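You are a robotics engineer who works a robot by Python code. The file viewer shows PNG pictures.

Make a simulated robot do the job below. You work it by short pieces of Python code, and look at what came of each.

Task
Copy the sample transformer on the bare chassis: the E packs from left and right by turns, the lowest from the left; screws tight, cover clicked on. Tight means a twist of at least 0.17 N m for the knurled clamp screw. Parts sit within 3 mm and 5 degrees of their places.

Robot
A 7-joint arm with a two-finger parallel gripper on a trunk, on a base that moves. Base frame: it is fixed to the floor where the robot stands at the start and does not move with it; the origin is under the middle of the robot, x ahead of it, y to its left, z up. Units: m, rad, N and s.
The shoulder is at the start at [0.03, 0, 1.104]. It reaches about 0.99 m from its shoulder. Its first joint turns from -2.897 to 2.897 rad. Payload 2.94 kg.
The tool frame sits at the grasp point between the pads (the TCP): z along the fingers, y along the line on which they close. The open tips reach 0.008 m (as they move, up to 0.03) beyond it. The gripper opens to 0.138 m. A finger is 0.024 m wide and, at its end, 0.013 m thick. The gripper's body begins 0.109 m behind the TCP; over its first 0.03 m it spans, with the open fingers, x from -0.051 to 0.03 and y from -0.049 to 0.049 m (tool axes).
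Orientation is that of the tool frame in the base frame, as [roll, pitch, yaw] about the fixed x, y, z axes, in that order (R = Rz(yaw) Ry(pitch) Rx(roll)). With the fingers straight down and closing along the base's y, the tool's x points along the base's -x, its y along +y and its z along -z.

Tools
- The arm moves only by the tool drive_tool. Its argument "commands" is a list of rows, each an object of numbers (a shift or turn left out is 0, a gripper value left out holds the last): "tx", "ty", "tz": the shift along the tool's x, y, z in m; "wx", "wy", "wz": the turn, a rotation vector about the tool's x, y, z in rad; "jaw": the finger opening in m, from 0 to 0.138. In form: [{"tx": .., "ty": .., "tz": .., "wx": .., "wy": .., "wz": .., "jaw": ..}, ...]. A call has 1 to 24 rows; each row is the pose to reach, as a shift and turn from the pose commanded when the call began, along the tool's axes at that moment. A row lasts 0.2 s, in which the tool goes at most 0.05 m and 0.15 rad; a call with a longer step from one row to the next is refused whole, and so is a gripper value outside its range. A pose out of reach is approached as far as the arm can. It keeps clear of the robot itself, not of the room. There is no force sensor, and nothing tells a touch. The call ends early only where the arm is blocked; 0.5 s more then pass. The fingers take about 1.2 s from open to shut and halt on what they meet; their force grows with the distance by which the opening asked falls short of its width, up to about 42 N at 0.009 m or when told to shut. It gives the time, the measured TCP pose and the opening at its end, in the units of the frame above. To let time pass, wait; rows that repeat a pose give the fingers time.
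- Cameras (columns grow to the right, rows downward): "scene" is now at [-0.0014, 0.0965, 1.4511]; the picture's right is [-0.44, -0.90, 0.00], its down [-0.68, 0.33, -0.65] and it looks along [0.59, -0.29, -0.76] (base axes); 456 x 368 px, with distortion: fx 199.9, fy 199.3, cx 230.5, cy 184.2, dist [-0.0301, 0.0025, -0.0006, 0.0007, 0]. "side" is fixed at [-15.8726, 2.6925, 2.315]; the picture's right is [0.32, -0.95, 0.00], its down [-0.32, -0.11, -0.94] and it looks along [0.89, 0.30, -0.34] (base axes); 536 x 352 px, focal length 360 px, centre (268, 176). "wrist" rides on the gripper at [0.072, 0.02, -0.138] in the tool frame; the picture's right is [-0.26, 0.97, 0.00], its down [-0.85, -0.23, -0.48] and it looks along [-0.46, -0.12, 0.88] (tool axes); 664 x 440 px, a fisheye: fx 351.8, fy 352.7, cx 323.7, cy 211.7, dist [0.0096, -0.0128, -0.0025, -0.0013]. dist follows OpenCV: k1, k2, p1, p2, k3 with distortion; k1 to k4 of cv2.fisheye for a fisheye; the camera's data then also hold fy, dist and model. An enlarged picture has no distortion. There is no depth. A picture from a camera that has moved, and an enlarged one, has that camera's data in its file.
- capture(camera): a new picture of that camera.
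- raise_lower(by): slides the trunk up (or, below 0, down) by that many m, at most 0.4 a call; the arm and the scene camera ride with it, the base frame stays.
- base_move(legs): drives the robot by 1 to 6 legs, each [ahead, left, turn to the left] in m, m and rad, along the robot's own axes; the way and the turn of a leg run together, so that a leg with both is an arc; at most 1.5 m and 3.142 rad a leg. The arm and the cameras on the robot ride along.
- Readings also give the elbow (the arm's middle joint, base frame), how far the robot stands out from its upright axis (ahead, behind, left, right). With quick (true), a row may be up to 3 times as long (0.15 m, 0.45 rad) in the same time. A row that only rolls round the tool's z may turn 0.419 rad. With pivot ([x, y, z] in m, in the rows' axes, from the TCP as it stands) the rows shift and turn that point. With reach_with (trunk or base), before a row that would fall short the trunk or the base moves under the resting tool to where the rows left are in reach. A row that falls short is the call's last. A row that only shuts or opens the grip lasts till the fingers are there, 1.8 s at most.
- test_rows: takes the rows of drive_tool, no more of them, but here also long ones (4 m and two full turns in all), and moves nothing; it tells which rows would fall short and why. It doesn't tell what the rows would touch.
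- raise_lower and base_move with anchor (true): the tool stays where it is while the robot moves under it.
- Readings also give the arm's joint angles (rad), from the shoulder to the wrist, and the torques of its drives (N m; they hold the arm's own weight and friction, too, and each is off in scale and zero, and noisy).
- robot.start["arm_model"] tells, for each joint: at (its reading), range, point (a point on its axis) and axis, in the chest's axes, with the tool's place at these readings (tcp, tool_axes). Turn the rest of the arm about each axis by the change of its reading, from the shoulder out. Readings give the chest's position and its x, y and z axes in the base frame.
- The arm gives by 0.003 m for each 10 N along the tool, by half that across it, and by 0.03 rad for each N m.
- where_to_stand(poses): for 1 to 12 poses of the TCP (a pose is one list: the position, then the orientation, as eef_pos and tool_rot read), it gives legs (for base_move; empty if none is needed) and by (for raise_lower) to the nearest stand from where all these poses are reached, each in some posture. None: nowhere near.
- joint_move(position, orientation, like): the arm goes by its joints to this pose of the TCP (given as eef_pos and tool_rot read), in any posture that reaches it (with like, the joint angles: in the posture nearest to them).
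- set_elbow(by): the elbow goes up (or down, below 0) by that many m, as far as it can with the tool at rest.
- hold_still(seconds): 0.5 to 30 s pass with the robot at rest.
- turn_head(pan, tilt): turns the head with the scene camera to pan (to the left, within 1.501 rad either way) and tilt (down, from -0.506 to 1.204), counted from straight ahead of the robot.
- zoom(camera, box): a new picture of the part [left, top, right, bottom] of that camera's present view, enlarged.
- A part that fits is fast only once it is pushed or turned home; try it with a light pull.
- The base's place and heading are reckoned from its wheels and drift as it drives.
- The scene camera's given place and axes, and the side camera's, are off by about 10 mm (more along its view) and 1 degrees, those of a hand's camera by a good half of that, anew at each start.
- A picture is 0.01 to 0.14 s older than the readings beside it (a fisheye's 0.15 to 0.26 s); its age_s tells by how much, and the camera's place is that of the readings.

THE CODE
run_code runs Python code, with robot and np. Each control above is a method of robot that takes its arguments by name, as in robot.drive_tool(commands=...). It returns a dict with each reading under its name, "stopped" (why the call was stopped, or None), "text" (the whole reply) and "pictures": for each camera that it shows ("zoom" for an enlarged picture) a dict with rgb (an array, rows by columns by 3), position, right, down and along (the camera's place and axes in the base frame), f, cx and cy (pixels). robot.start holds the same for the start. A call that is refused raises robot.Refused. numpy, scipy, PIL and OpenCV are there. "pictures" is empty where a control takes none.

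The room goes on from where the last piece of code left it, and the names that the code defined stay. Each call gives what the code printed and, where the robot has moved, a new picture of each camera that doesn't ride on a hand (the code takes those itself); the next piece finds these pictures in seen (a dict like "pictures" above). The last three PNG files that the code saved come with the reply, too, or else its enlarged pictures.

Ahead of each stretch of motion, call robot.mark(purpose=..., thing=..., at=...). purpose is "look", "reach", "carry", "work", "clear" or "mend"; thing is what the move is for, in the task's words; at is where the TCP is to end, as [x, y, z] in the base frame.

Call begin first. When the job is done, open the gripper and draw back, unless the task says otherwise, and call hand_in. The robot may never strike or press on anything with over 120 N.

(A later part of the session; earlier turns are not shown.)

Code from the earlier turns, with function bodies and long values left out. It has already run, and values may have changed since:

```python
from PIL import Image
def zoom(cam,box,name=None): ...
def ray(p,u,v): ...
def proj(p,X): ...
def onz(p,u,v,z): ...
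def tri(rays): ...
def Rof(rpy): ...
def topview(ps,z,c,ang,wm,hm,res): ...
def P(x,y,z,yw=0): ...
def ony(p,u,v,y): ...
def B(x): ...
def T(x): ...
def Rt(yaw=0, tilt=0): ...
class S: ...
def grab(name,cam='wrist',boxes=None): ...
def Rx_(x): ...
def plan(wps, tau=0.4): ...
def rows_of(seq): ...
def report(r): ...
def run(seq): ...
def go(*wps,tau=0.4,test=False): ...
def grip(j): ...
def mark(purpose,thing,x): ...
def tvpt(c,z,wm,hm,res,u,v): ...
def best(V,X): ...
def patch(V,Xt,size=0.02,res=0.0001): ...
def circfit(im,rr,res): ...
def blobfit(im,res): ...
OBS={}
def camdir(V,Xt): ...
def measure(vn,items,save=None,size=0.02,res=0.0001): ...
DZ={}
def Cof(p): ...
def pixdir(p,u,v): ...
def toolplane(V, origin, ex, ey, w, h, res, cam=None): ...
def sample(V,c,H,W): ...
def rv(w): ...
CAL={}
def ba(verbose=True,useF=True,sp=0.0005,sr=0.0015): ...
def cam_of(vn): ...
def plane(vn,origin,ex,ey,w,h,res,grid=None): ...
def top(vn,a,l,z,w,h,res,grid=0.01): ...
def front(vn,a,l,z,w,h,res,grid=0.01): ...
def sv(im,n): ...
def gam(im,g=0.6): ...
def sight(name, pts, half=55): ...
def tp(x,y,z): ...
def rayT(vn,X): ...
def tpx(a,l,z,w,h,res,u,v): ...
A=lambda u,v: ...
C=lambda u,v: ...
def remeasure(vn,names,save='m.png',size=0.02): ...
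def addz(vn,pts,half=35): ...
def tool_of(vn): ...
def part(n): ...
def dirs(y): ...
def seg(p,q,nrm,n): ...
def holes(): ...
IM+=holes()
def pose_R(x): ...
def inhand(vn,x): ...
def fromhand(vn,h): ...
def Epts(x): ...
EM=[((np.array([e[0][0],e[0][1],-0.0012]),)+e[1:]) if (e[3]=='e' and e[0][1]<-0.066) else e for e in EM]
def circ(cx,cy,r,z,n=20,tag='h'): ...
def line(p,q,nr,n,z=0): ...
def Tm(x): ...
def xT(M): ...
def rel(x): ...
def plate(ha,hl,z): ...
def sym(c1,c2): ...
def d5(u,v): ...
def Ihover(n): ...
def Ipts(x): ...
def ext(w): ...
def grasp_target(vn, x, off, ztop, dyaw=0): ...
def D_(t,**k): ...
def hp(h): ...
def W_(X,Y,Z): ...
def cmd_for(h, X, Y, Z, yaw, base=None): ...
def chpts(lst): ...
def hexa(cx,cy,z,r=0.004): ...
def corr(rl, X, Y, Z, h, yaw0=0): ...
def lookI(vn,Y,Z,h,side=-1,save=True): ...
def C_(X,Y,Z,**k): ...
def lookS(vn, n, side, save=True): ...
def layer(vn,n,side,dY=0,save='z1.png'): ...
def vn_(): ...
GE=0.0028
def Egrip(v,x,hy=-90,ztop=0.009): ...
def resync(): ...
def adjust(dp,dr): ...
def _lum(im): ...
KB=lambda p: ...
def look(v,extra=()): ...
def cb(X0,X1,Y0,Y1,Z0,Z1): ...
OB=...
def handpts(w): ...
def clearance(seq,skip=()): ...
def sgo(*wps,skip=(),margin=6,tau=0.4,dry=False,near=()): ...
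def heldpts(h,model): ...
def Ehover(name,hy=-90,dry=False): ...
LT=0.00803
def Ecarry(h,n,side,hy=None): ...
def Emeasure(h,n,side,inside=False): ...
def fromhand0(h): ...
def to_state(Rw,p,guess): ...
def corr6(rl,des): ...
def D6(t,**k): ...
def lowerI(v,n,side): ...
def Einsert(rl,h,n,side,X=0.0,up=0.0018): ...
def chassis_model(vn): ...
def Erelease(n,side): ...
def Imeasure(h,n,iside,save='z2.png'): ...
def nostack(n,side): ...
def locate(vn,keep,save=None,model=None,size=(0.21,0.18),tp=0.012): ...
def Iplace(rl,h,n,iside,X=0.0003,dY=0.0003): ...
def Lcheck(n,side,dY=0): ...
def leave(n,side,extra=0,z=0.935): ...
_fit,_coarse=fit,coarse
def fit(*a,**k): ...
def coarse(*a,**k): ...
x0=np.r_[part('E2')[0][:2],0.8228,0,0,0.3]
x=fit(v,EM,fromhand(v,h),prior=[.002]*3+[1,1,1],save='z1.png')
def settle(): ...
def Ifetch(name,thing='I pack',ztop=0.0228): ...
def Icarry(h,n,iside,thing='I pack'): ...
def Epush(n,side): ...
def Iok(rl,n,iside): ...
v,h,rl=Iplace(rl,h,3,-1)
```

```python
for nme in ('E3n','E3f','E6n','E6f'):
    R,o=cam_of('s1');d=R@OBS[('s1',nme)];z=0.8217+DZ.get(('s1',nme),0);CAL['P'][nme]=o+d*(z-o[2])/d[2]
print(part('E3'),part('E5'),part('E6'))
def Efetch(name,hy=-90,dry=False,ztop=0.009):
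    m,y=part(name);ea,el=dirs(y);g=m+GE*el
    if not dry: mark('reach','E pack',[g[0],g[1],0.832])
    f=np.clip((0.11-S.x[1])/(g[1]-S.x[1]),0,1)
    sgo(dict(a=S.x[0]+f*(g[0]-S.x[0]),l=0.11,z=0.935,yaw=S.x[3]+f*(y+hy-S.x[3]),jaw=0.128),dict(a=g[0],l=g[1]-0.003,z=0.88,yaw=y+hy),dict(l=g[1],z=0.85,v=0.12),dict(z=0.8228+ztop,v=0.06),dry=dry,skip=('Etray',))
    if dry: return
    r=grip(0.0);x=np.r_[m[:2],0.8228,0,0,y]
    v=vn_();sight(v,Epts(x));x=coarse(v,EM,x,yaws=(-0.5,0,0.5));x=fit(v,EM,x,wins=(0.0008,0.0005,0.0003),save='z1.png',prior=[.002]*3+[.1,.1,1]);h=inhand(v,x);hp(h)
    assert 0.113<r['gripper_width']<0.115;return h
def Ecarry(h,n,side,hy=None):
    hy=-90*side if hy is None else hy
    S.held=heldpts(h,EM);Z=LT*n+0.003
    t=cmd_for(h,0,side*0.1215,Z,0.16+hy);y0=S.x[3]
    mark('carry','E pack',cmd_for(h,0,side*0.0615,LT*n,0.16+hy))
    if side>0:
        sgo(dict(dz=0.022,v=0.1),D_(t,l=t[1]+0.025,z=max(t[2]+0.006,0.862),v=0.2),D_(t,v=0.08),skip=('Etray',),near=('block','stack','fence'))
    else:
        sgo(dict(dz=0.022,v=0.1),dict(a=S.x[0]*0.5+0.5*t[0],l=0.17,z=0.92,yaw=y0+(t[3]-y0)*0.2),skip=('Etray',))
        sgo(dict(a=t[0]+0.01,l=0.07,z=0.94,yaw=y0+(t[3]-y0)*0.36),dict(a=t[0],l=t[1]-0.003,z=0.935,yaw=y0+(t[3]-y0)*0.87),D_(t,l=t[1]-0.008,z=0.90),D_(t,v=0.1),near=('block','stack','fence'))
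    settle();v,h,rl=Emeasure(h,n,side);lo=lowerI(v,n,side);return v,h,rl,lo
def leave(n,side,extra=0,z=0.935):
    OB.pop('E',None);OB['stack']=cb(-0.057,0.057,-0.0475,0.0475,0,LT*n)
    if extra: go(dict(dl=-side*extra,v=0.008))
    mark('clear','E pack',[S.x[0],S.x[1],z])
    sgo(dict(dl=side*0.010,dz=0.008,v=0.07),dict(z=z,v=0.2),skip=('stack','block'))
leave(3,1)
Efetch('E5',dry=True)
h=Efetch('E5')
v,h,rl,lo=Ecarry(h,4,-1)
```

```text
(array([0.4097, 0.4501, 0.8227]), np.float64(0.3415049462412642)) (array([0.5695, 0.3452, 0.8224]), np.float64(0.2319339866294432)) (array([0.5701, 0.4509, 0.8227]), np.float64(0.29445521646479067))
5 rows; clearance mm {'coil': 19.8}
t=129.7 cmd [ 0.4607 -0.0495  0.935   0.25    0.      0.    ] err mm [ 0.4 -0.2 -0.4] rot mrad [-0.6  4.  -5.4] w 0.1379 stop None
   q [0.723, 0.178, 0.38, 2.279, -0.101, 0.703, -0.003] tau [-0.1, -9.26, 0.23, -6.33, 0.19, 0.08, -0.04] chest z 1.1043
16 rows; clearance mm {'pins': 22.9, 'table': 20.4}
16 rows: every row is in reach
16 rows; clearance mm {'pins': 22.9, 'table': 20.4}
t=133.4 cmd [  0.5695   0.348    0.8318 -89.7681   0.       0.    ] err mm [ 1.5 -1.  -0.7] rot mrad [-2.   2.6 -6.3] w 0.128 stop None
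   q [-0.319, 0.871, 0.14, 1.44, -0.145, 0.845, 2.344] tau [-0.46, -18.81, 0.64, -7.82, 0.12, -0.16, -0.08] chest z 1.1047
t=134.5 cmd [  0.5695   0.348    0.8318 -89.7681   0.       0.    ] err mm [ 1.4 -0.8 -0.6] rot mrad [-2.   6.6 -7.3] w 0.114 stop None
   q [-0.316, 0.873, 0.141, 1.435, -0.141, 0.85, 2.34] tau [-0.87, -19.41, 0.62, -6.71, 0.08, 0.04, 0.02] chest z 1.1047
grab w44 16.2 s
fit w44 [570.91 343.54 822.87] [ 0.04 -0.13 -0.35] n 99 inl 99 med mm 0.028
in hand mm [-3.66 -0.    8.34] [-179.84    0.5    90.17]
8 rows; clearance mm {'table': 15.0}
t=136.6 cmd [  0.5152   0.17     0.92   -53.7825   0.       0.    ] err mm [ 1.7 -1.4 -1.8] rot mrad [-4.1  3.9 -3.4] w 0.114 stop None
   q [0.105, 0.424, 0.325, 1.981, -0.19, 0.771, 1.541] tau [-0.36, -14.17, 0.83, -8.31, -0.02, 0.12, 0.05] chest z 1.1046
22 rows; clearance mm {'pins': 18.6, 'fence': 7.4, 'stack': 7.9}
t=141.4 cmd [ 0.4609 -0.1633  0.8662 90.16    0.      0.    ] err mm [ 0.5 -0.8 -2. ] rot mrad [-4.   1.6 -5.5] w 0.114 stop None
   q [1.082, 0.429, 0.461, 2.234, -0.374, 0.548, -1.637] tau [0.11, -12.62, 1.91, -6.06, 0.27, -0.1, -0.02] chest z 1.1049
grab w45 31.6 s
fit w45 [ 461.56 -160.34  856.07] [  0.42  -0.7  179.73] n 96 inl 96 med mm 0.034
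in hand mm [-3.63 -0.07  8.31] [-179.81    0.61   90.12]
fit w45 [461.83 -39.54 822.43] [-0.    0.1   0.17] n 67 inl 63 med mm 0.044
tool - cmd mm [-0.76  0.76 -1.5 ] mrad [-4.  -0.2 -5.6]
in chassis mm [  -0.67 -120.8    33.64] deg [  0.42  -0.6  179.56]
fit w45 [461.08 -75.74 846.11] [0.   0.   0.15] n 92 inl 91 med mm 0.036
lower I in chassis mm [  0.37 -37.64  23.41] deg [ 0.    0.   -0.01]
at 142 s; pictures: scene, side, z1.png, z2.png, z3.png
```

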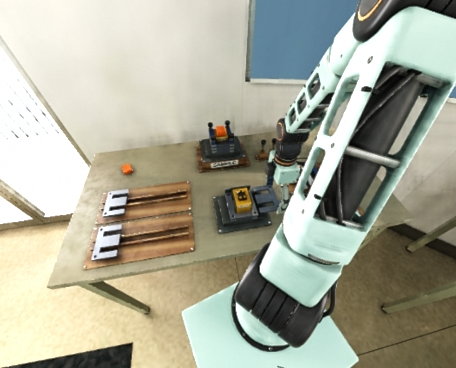

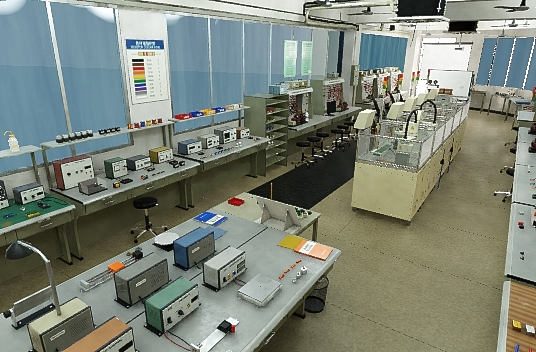

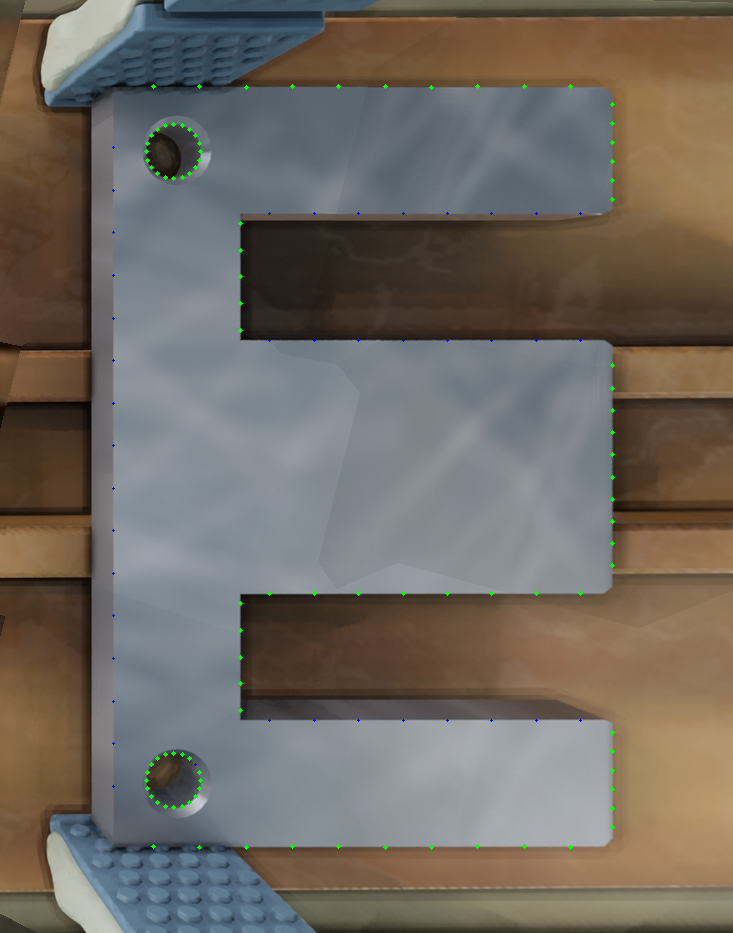

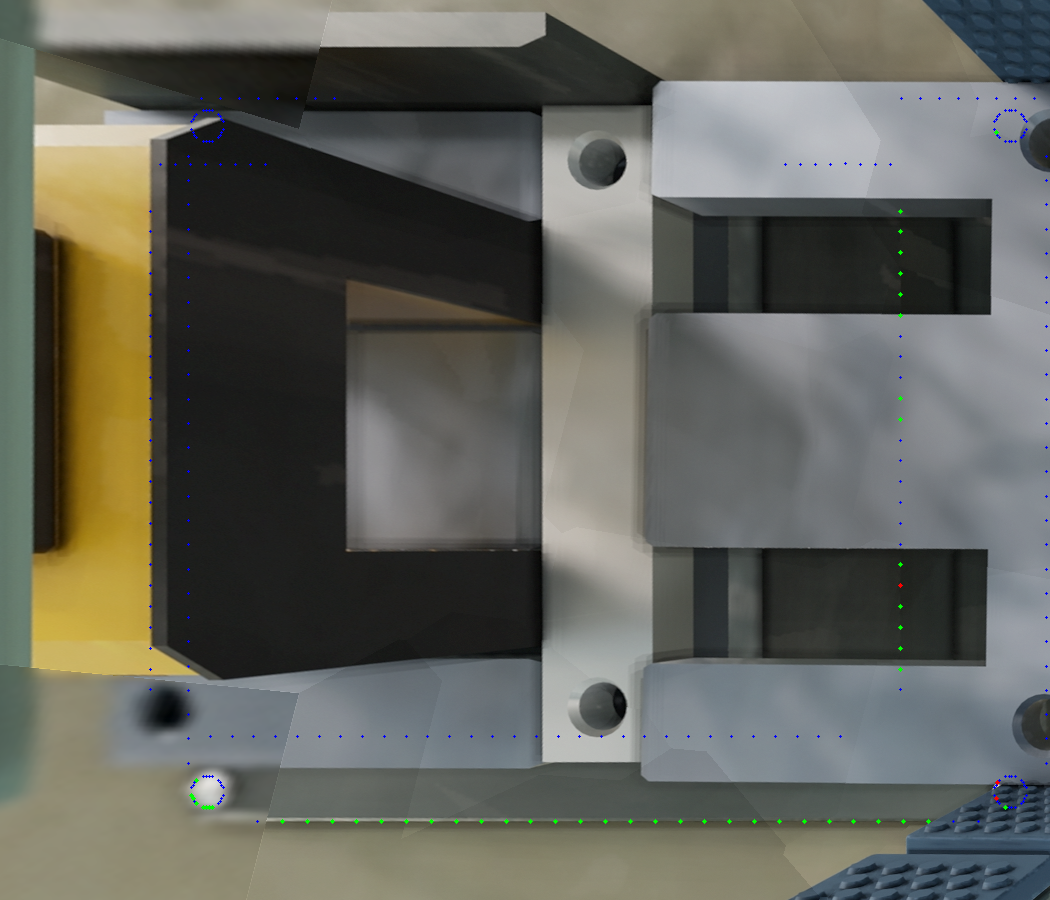

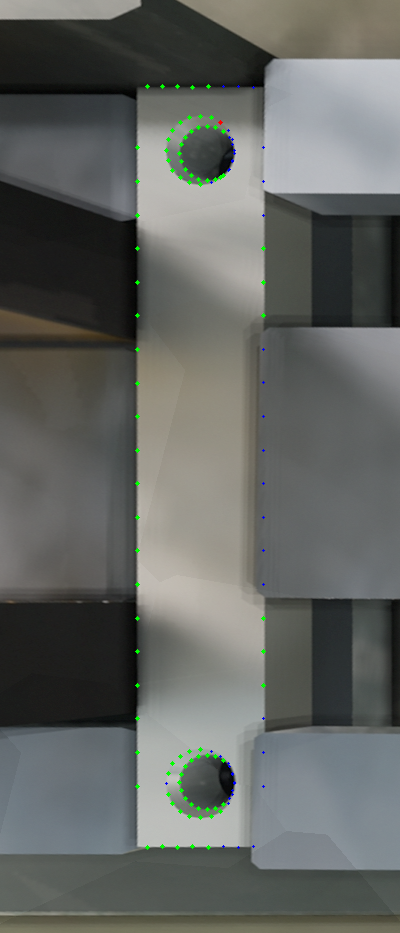

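```python
def byI(rl,lo,n,side):
    r=rl.copy();r[:3]+=np.array([0.0005,side*0.038,LT*(n-1)])-lo[:3];print('via lower I',np.round(r[:3]*1000,2));return r
def Einsert(rl,h,n,side,X=0.0001,up=0.0015):
    yw=0 if side>0 else 180;Y=0.061
    t1=corr6(rl,[X,side*0.114,LT*n+up,0,0,yw]);t2=corr6(rl,[X,side*Y,LT*n+up*0.8,0,0,yw]);t3=corr6(rl,[X,side*Y,LT*n+0.0002,0,0,yw])
    print(t1,t3)
    r=go(D6(t1,v=0.04),D6(t2,v=0.06),D6(t3,v=0.02))
    e=T(r['eef_pos'])-S.x[:3];assert np.abs(e).max()<0.003
    v=vn_();sight(v,Epts(fromhand0(h))[:3]+chpts([(0,side*0.028,LT*n+0.01,70)]))
    x=fit(v,EM,fromhand(v,h),keep=lambda p:p[1]>-0.03,prior=[.002]*3+[1,1,1],save='z1.png');h=inhand(v,x);hp(h);return v,h,rel(x)
v,h,rl=Einsert(byI(rl,lo,4,-1),h,4,-1)
assert abs(rl[1]+0.061)<0.004 and abs(rl[2]-4*LT)<0.003
Erelease(4,-1);nostack(4,-1)
sv(np.array(Image.open('z1.png')),'z0.png')
h=Ifetch('I4')
v,h,rl=Icarry(h,4,1)
```

```text
via lower I [  -0.54 -121.16   34.31]
[ 0.4615 -0.1562  0.8654 90.5983  0.4161  0.6055] [ 0.4614 -0.1032  0.8641 90.5983  0.4161  0.6055]
t=143.9 cmd [ 0.4614 -0.1032  0.8641 90.5983  0.4161  0.6055] err mm [-0.1  0.4 -0. ] rot mrad [-2.3  8.  -5.1] w 0.114 stop None
   q [0.955, 0.4, 0.48, 2.295, -0.361, 0.515, -1.499] tau [-1.14, -12.11, 1.98, -6.24, 0.2, -0.26, 0.01] chest z 1.1049
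grab w46 10.8 s
fit w46 [461.34 -99.12 855.76] [  -0.25   -0.48 -179.77] n 61 inl 60 med mm 0.007
in hand mm [-3.61 -0.09  8.36] [-179.96    0.63   90.07]
in chassis mm [  0.57 -61.03  33.06] deg [  -0.25   -0.48 -179.93]
5 rows; clearance mm {'fence': 4.3}
t=145.6 cmd [ 0.4614 -0.1072  0.895  90.5983  0.      0.    ] err mm [0.2 1.4 0.1] rot mrad [-3.   1.6 -4.1] w 0.1257 stop None
   q [1.005, 0.321, 0.531, 2.279, -0.293, 0.602, -1.564] tau [0.14, -9.97, 1.7, -6.47, 0.19, 0.1, -0.06] chest z 1.1049
16 rows; clearance mm {'fence': 12.8, 'table': 17.2, 'E': 15.1}
t=149.1 cmd [ 0.3597 -0.4435  0.8451  0.2721  0.      0.    ] err mm [-0.5  0.   0.3] rot mrad [ 1.6  6.  -1.8] w 0.0277 stop None
   q [1.365, 0.656, 0.051, 1.81, -0.054, 0.681, -1.021] tau [-0.49, -16.29, -0.39, -6.22, 0.05, -0.04, 0.02] chest z 1.1046
t=149.9 cmd [ 0.3597 -0.4435  0.8451  0.2721  0.      0.    ] err mm [-0.6  0.   0.3] rot mrad [ 1.6  6.  -1.8] w 0.019 stop None
   q [1.365, 0.656, 0.051, 1.81, -0.054, 0.681, -1.021] tau [-0.53, -16.21, 0.11, -6.04, 0.18, -0.04, 0.0] chest z 1.1046
grab w47 9.7 s
fit w47 [ 411.42 -443.55  822.29] [ 0.    0.   -0.07] n 67 inl 67 med mm 0.038
in hand mm [-52.49  -0.27  22.79] [ 179.91    0.34 -179.76]
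17 rows; clearance mm {'coil': 6.4, 'pins': 13.9, 'fence': 4.6, 'stack': 4.8, 'table': 15.4, 'E': 16.8}
t=153.7 cmd [0.404  0.006  0.8826 0.16   0.     0.    ] err mm [ 0.1 -2.  -1.1] rot mrad [1.6 8.  1.1] w 0.019 stop None
   q [0.627, 0.204, 0.452, 2.494, -0.188, 0.478, 0.251] tau [-0.83, -8.41, 0.09, -6.16, 0.03, 0.08, 0.03] chest z 1.1046
grab w48 22.2 s
fit w48 [456.02   4.29 859.17] [-0.05  0.51 -0.07] n 65 inl 65 med mm 0.034
in hand mm [-52.13  -0.18  22.11] [ 179.86   -0.06 -179.7 ]
fit w48 [460.69 -40.52 822.4 ] [-0.    0.1   0.13] n 52 inl 51 med mm 0.046
tool - cmd mm [-0.14  0.61 -0.71] mrad [1.6 6.3 1.6]
in chassis mm [-4.63 44.82 36.77] deg [-0.05  0.42 -0.2 ]
at 154 s; pictures: scene, side, z0.png, z1.png, z2.png
```

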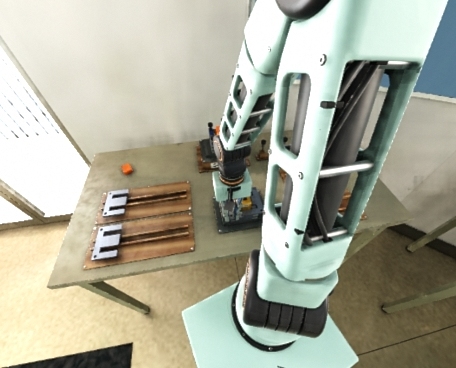

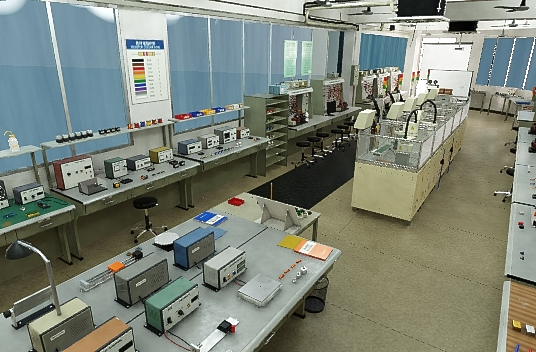

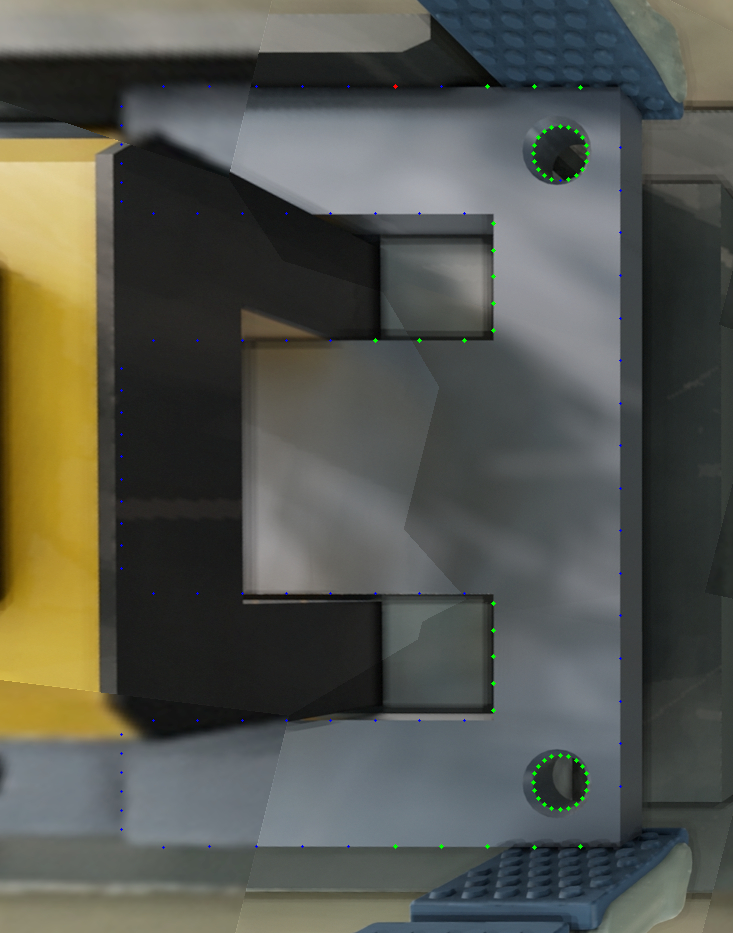

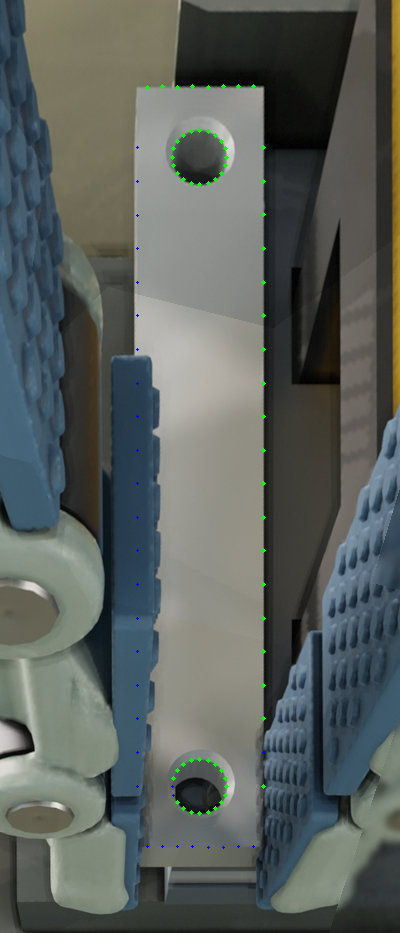

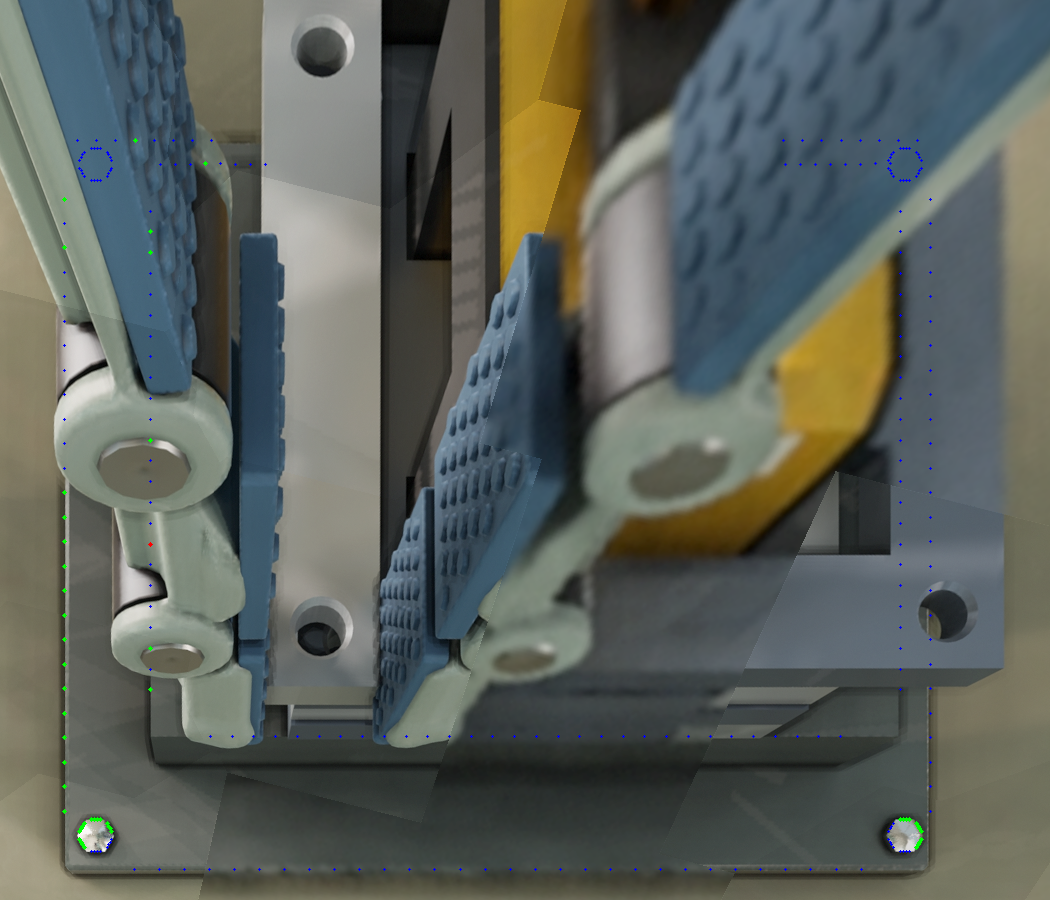

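```python
v,h,rl=Iplace(rl,h,4,1)
if Iok(rl,4,1): re,ri=Epush(4,-1)
```

```text
t=155.3 cmd [ 0.4089 -0.0007  0.8787  0.3634  0.      0.    ] err mm [-0.1 -1.1 -0.9] rot mrad [ 1.6  1.  -3.4] w 0.019 stop None
   q [0.634, 0.223, 0.436, 2.485, -0.208, 0.463, 0.243] tau [-0.73, -8.86, 0.53, -5.81, 0.07, -0.34, 0.02] chest z 1.1046
grab w49 23.2 s
fit w49 [460.85  -1.79 855.74] [-0.04  0.15 -0.11] n 67 inl 67 med mm 0.001
in hand mm [-52.02  -0.17  22.01] [ 179.87   -0.09 -179.72]
fit w49 [461.57 -40.47 821.31] [0.   0.1  0.13] n 57 inl 53 med mm 0.048
tool - cmd mm [-1.17  1.22  0.43] mrad [ 1.6 -0.7 -2.9]
in chassis mm [-0.69 38.69 34.43] deg [-0.04  0.05 -0.25]
at 155 s; pictures: scene, side, z1.png, z2.png
```

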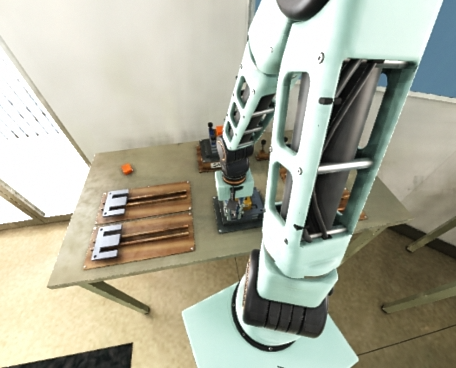

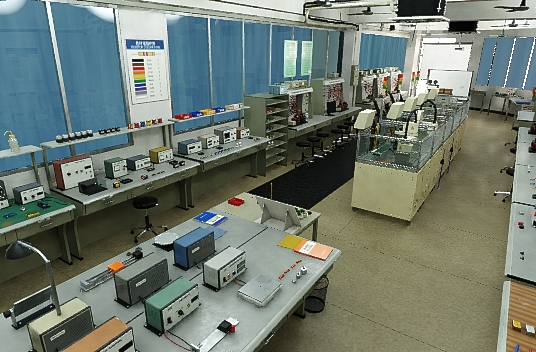

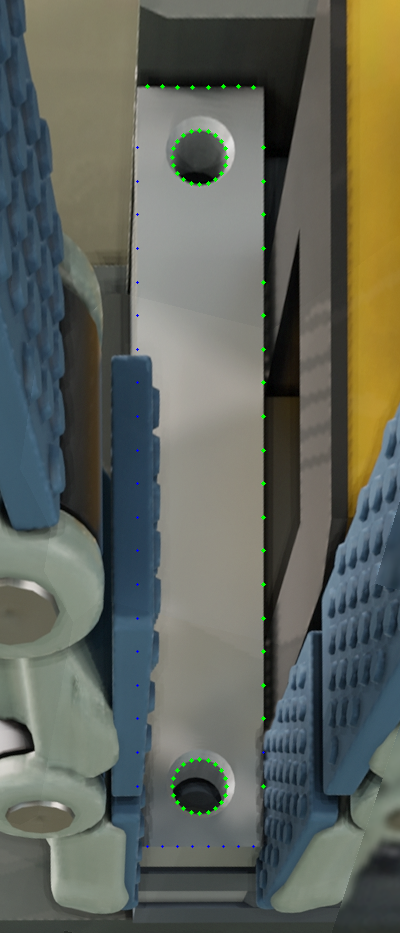

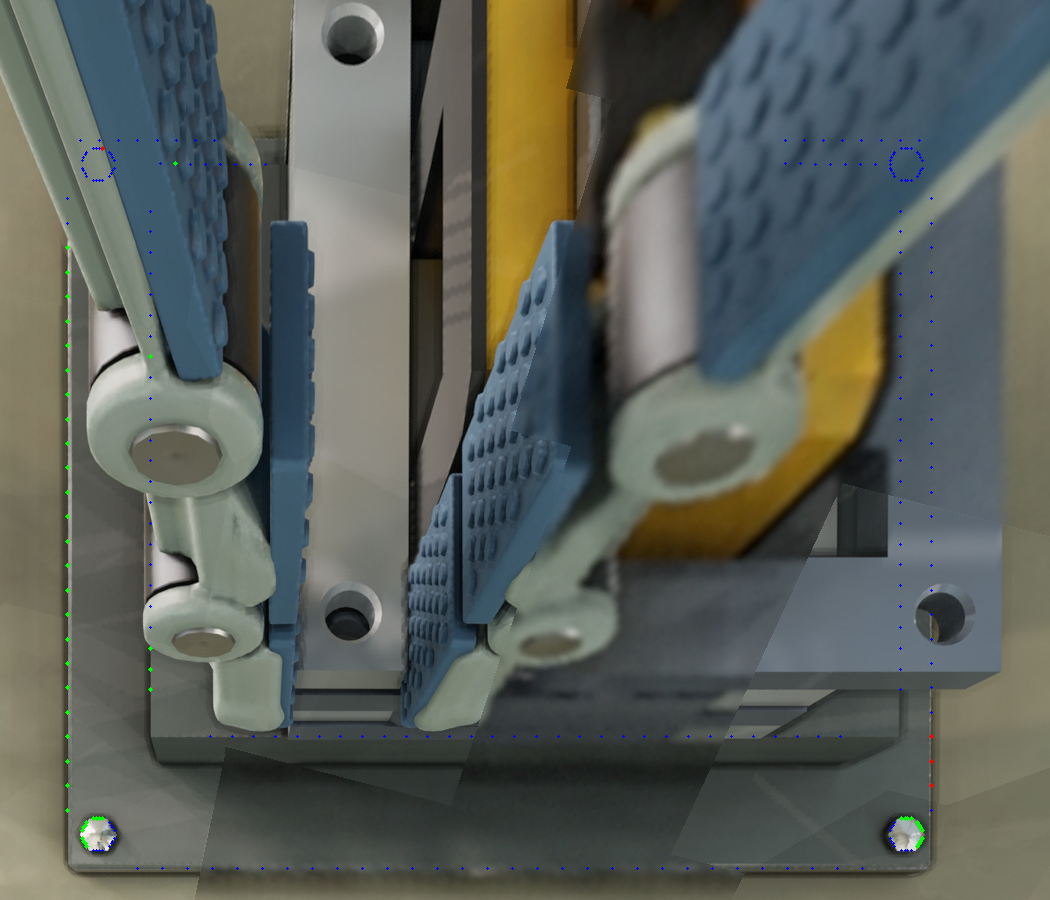

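```python
def Epush(n,side,dz0=0.0):
    S.held=None;Z=LT*(n-1)
    mark('clear','I pack',[S.x[0]-0.003,S.x[1],S.x[2]+0.016])
    go(*([dict(dz=dz0,t=0.3)] if dz0 else []),dict(jaw=0.028,dz=0.0003,t=0.3),dict(dz=0.016,da=-0.005,v=0.08))
    mark('work','E pack',W_(0,-side*0.0214,Z+0.009))
    zt=Z+0.008+0.002
    sgo(C_(-0.058,side*0.009,Z+0.045,yaw=0.25,tilt=0,roll=0,jaw=0.138,t=0.9),C_(-0.01,side*0.009,Z+0.023,v=0.12),C_(0,side*0.009,zt,v=0.06),C_(0,-side*0.0185,zt,v=0.045),C_(0,-side*0.0214,zt,v=0.01),skip=('E',),near=('coil','stack','block'))
    settle();return Lcheck(n,side)
re,ri=Epush(4,-1,-0.0008)
```

```text
t=157.2 cmd [ 0.4039 -0.0007  0.8942  0.3634  0.      0.    ] err mm [-1.5 -0.6  1.2] rot mrad [ 0.6  3.  -3.4] w 0.0283 stop None
   q [0.661, 0.159, 0.463, 2.494, -0.141, 0.513, 0.182] tau [-0.36, -7.49, 0.59, -5.82, 0.18, 0.05, -0.1] chest z 1.1046
15 rows; clearance mm {'coil': 7.4, 'pins': 20.7, 'stack': 2.0}
t=160.2 cmd [ 0.4605 -0.0167  0.8568  0.25    0.      0.    ] err mm [ 0.2 -1.  -0.1] rot mrad [-6.6  6.  -0.4] w 0.1378 stop None
   q [0.565, 0.38, 0.326, 2.332, -0.281, 0.468, 0.253] tau [-0.08, -10.41, 1.67, -4.81, 0.39, -0.04, -0.08] chest z 1.1046
grab w50 29.2 s
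fit w50 [460.93 -38.8  823.39] [0.17 0.11 0.15] n 144 inl 137 med mm 0.025
tool - cmd mm [-0.35 -0.26 -0.85] mrad [-6.5  3.   0.7]
fit w50 [460.44 -76.38 854.9 ] [  0.     0.   180.26] n 60 inl 59 med mm 0.033
E in chassis mm [ -0.27 -38.28  32.2 ] deg [   0.     0.  -179.9]
fit w50 [461.07  -0.32 854.9 ] [0. 0. 0.] n 62 inl 62 med mm 0.001
I in chassis mm [ 0.57 37.77 32.2 ] deg [ 0.    0.   -0.16]
at 161 s; pictures: scene, side, z1.png
```

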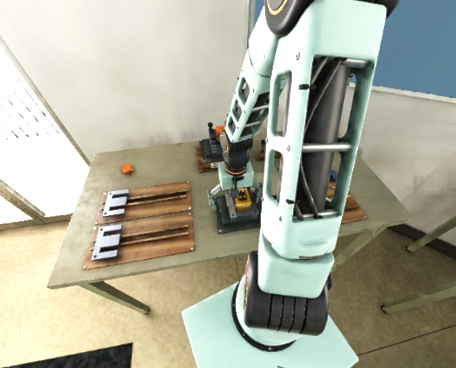

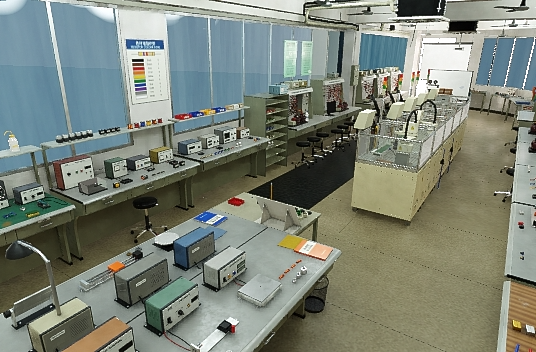

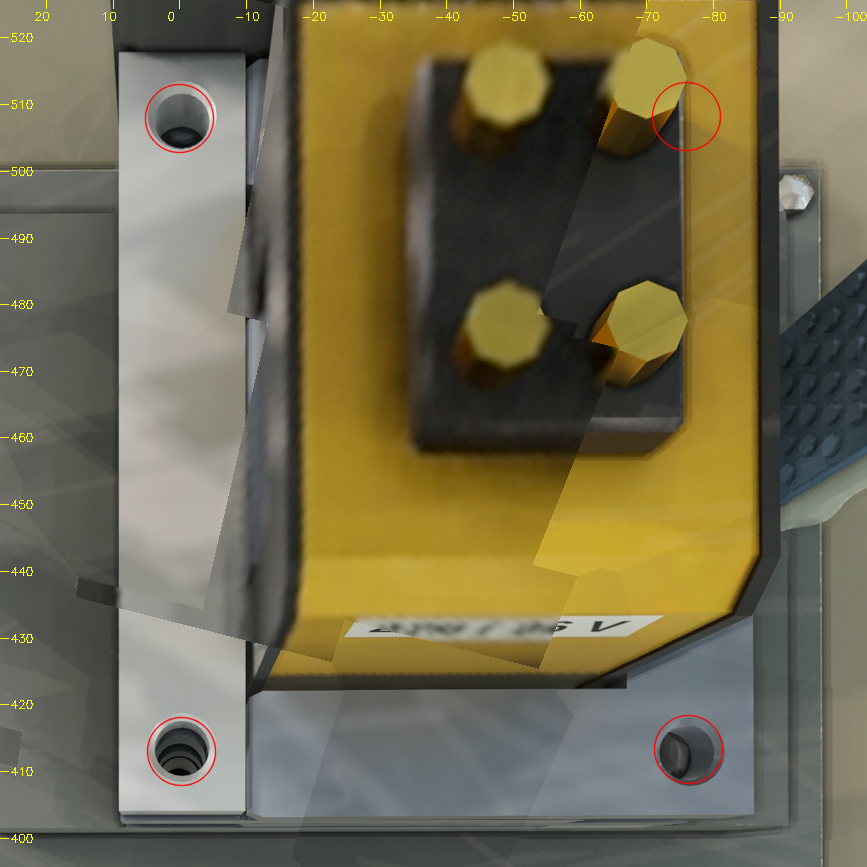

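```python
leave(4,-1)
Efetch('E3',dry=True)
h=Efetch('E3')
v,h,rl,lo=Ecarry(h,5,1)
```

```text
5 rows; clearance mm {'coil': 19.7}
t=162.1 cmd [ 0.4605 -0.0267  0.935   0.25    0.      0.    ] err mm [-1.8 -0.2  0.3] rot mrad [-3.6  3.   0.6] w 0.1378 stop None
   q [0.677, 0.173, 0.405, 2.286, -0.113, 0.702, 0.072] tau [-0.43, -8.43, -0.06, -6.75, 0.08, 0.07, 0.02] chest z 1.1046
16 rows; clearance mm {'pins': 22.9, 'table': 20.4}
16 rows: every row is in reach
16 rows; clearance mm {'pins': 22.9, 'table': 20.4}
t=165.6 cmd [  0.4097   0.4529   0.8318 -89.6585   0.       0.    ] err mm [ 1.7 -1.  -1.6] rot mrad [-1.   8.6 -6.2] w 0.1279 stop None
   q [-0.59, 0.815, 0.222, 1.569, -0.22, 0.785, 2.733] tau [-0.47, -18.8, 1.32, -6.98, 0.12, -0.09, 0.01] chest z 1.1045
t=167.1 cmd [  0.4097   0.4529   0.8318 -89.6585   0.       0.    ] err mm [ 2.7 -2.4 -1. ] rot mrad [ 2.   1.6 -4.2] w 0.1138 stop None
   q [-0.592, 0.813, 0.218, 1.571, -0.22, 0.782, 2.737] tau [-0.38, -17.6, 1.17, -7.19, 0.0, -0.02, -0.03] chest z 1.1045
grab w51 16.9 s
fit w51 [412.33 447.01 822.56] [ 0.04 -0.37 -0.47] n 108 inl 108 med mm 0.019
in hand mm [-3.51 -0.07  8.23] [179.93   0.47  90.57]
14 rows; clearance mm {'fence': 7.5, 'stack': 7.9, 'table': 15.0}
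t=170.4 cmd [  0.4603   0.0869   0.8741 -89.84     0.       0.    ] err mm [ 1.1 -0.7 -1.4] rot mrad [ 1.   6.6 -0.1] w 0.1138 stop None
   q [0.175, 0.349, 0.216, 2.276, -0.143, 0.536, 1.986] tau [-0.41, -11.67, 0.08, -6.79, 0.08, -0.01, -0.08] chest z 1.1034
grab w52 29.4 s
fit w52 [461.44  82.7  864.49] [ 0.02 -0.09 -0.46] n 96 inl 95 med mm 0.016
in hand mm [-3.48 -0.07  8.21] [-179.97    0.47   90.56]
fit w52 [459.31 -38.01 824.26] [-0.    0.1   0.07] n 45 inl 42 med mm 0.039
tool - cmd mm [ 2.25 -0.81 -2.94] mrad [0.  4.9 0.4]
in chassis mm [  2.21 120.7   40.24] deg [ 0.03 -0.19 -0.53]
fit w52 [462.59  -2.03 852.01] [ 0.    0.   -0.13] n 94 inl 94 med mm 0.008
lower I in chassis mm [ 2.09 36.06 29.31] deg [ 0.    0.   -0.29]
at 171 s; pictures: scene, side, z1.png, z2.png, z3.png
```

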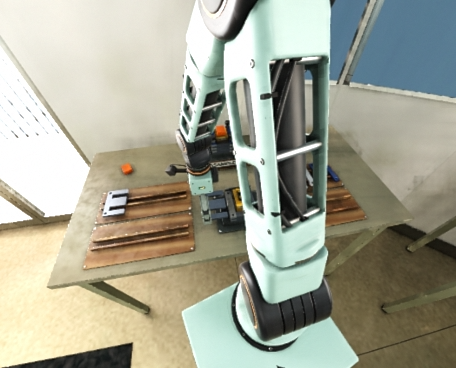

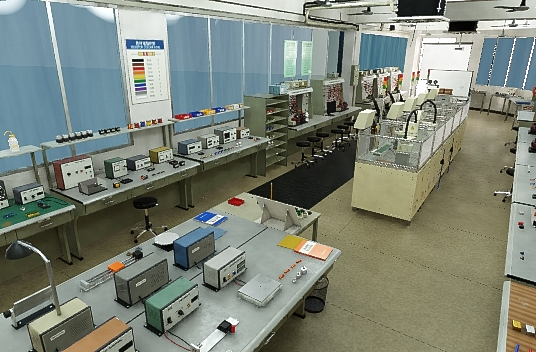

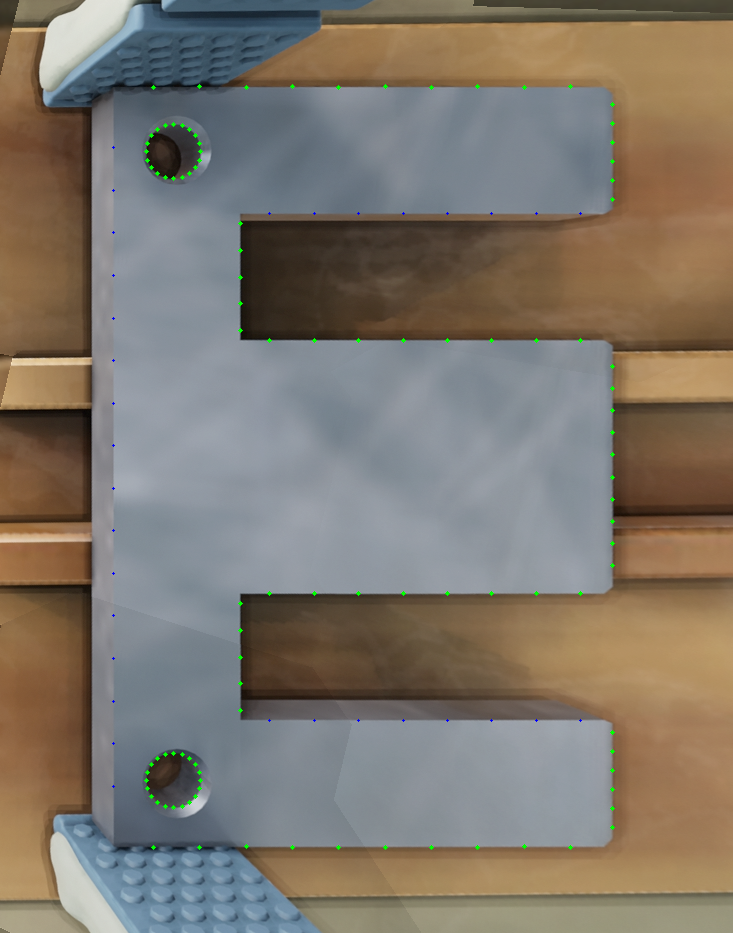

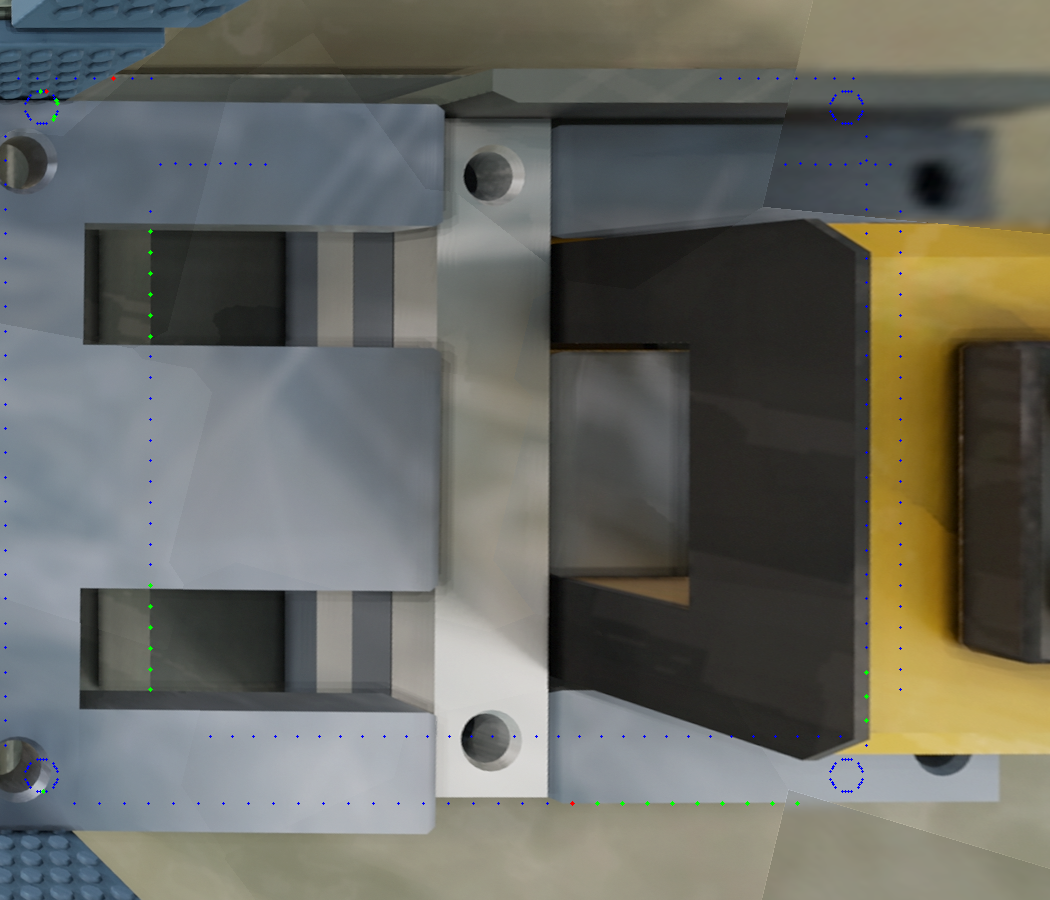

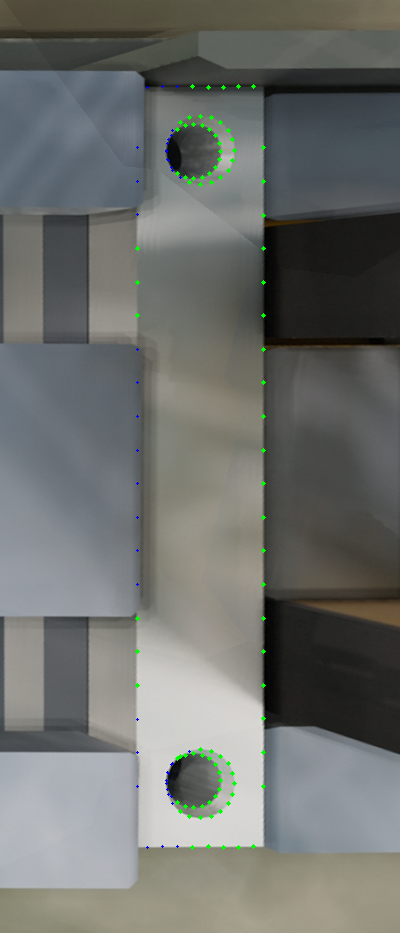

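```python
r2=byI(rl,lo,5,1);r2[5]+=ri[5]-lo[5]
v,h,rl=Einsert(r2,h,5,1)
assert abs(rl[1]-0.061)<0.004 and abs(rl[2]-5*LT)<0.003
sv(np.array(Image.open('z1.png')),'z0.png')
Erelease(5,1);nostack(5,1)
h=Ifetch('I5')
v,h,rl=Icarry(h,5,-1)
```

```text
via lower I [  0.62 122.64  43.05]
[  0.4598   0.0783   0.8727 -89.4364   0.0253   0.1888] [  0.46     0.0253   0.8714 -89.4364   0.0253   0.1888]
t=172.7 cmd [  0.46     0.0253   0.8714 -89.4364   0.0253   0.1888] err mm [-0.3 -1.1  0.5] rot mrad [-2.6  3.3 -0.1] w 0.1138 stop None
   q [0.318, 0.33, 0.185, 2.32, -0.129, 0.508, 1.799] tau [-0.63, -10.66, -0.36, -4.67, 0.05, 0.55, 0.13] chest z 1.1034
grab w53 11.3 s
fit w53 [459.6   20.59 863.66] [-0.55 -0.1   0.03] n 62 inl 62 med mm 0.020
in hand mm [-3.5  -0.05  8.25] [179.63   0.48  90.53]
in chassis mm [-0.83 58.69 40.96] deg [-0.55 -0.1  -0.13]
6 rows; clearance mm {'fence': 4.0}
t=174.5 cmd [  0.46     0.0293   0.935  -89.4364   0.       0.    ] err mm [-1.   0.4 -0.9] rot mrad [-5.   2.5  0.9] w 0.1264 stop None
   q [0.33, 0.169, 0.208, 2.279, -0.061, 0.7, 1.749] tau [-0.35, -9.08, 0.21, -6.65, 0.14, 0.08, -0.02] chest z 1.1034
16 rows; clearance mm {'pins': 12.1, 'table': 17.2}
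t=178.0 cmd [ 0.5046 -0.3096  0.8451  0.2514  0.      0.    ] err mm [-1.7 -0.4 -0.1] rot mrad [-0.6  6.  -2.5] w 0.0276 stop None
   q [1.114, 0.658, 0.248, 1.836, -0.246, 0.681, -0.459] tau [-0.52, -16.75, 0.98, -6.32, 0.1, -0.12, 0.02] chest z 1.105
t=178.8 cmd [ 0.5046 -0.3096  0.8451  0.2514  0.      0.    ] err mm [-0.7  0.2  1.5] rot mrad [-2.6  6.  -2.4] w 0.0194 stop None
   q [1.112, 0.66, 0.246, 1.833, -0.246, 0.681, -0.457] tau [-0.46, -15.67, 1.38, -5.85, 0.13, 0.03, 0.0] chest z 1.105
grab w54 9.9 s
fit w54 [ 555.69 -309.61  823.97] [ 0.    0.   -0.04] n 67 inl 67 med mm 0.036
in hand mm [-51.92  -0.26  22.32] [-179.85    0.34 -179.85]
11 rows; clearance mm {'coil': 6.5, 'pins': 19.9, 'fence': 4.3, 'stack': 4.8, 'table': 15.9, 'E': 16.2}
t=181.4 cmd [ 0.4048 -0.082   0.8902  0.16    0.      0.    ] err mm [-1.5 -0.5  0.8] rot mrad [-1.6  8.  -1.9] w 0.0194 stop None
   q [0.846, 0.185, 0.365, 2.466, -0.14, 0.513, -0.101] tau [0.43, -8.01, 0.17, -5.51, 0.21, -0.03, -0.03] chest z 1.105
grab w55 23.7 s
fit w55 [455.01 -83.09 868.64] [ 0.16  0.28 -0.12] n 68 inl 68 med mm 0.011
in hand mm [-51.76  -0.2   22.05] [-179.75    0.18 -179.83]
fit w55 [460.19 -38.78 823.01] [0.   0.32 0.1 ] n 66 inl 58 med mm 0.040
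tool - cmd mm [-1.31 -0.29  0.31] mrad [-1.6  2.4 -0.9]
in chassis mm [ -5.52 -44.31  45.6 ] deg [ 0.16 -0.05 -0.23]
at 182 s; pictures: scene, side, z0.png, z1.png, z2.png
```

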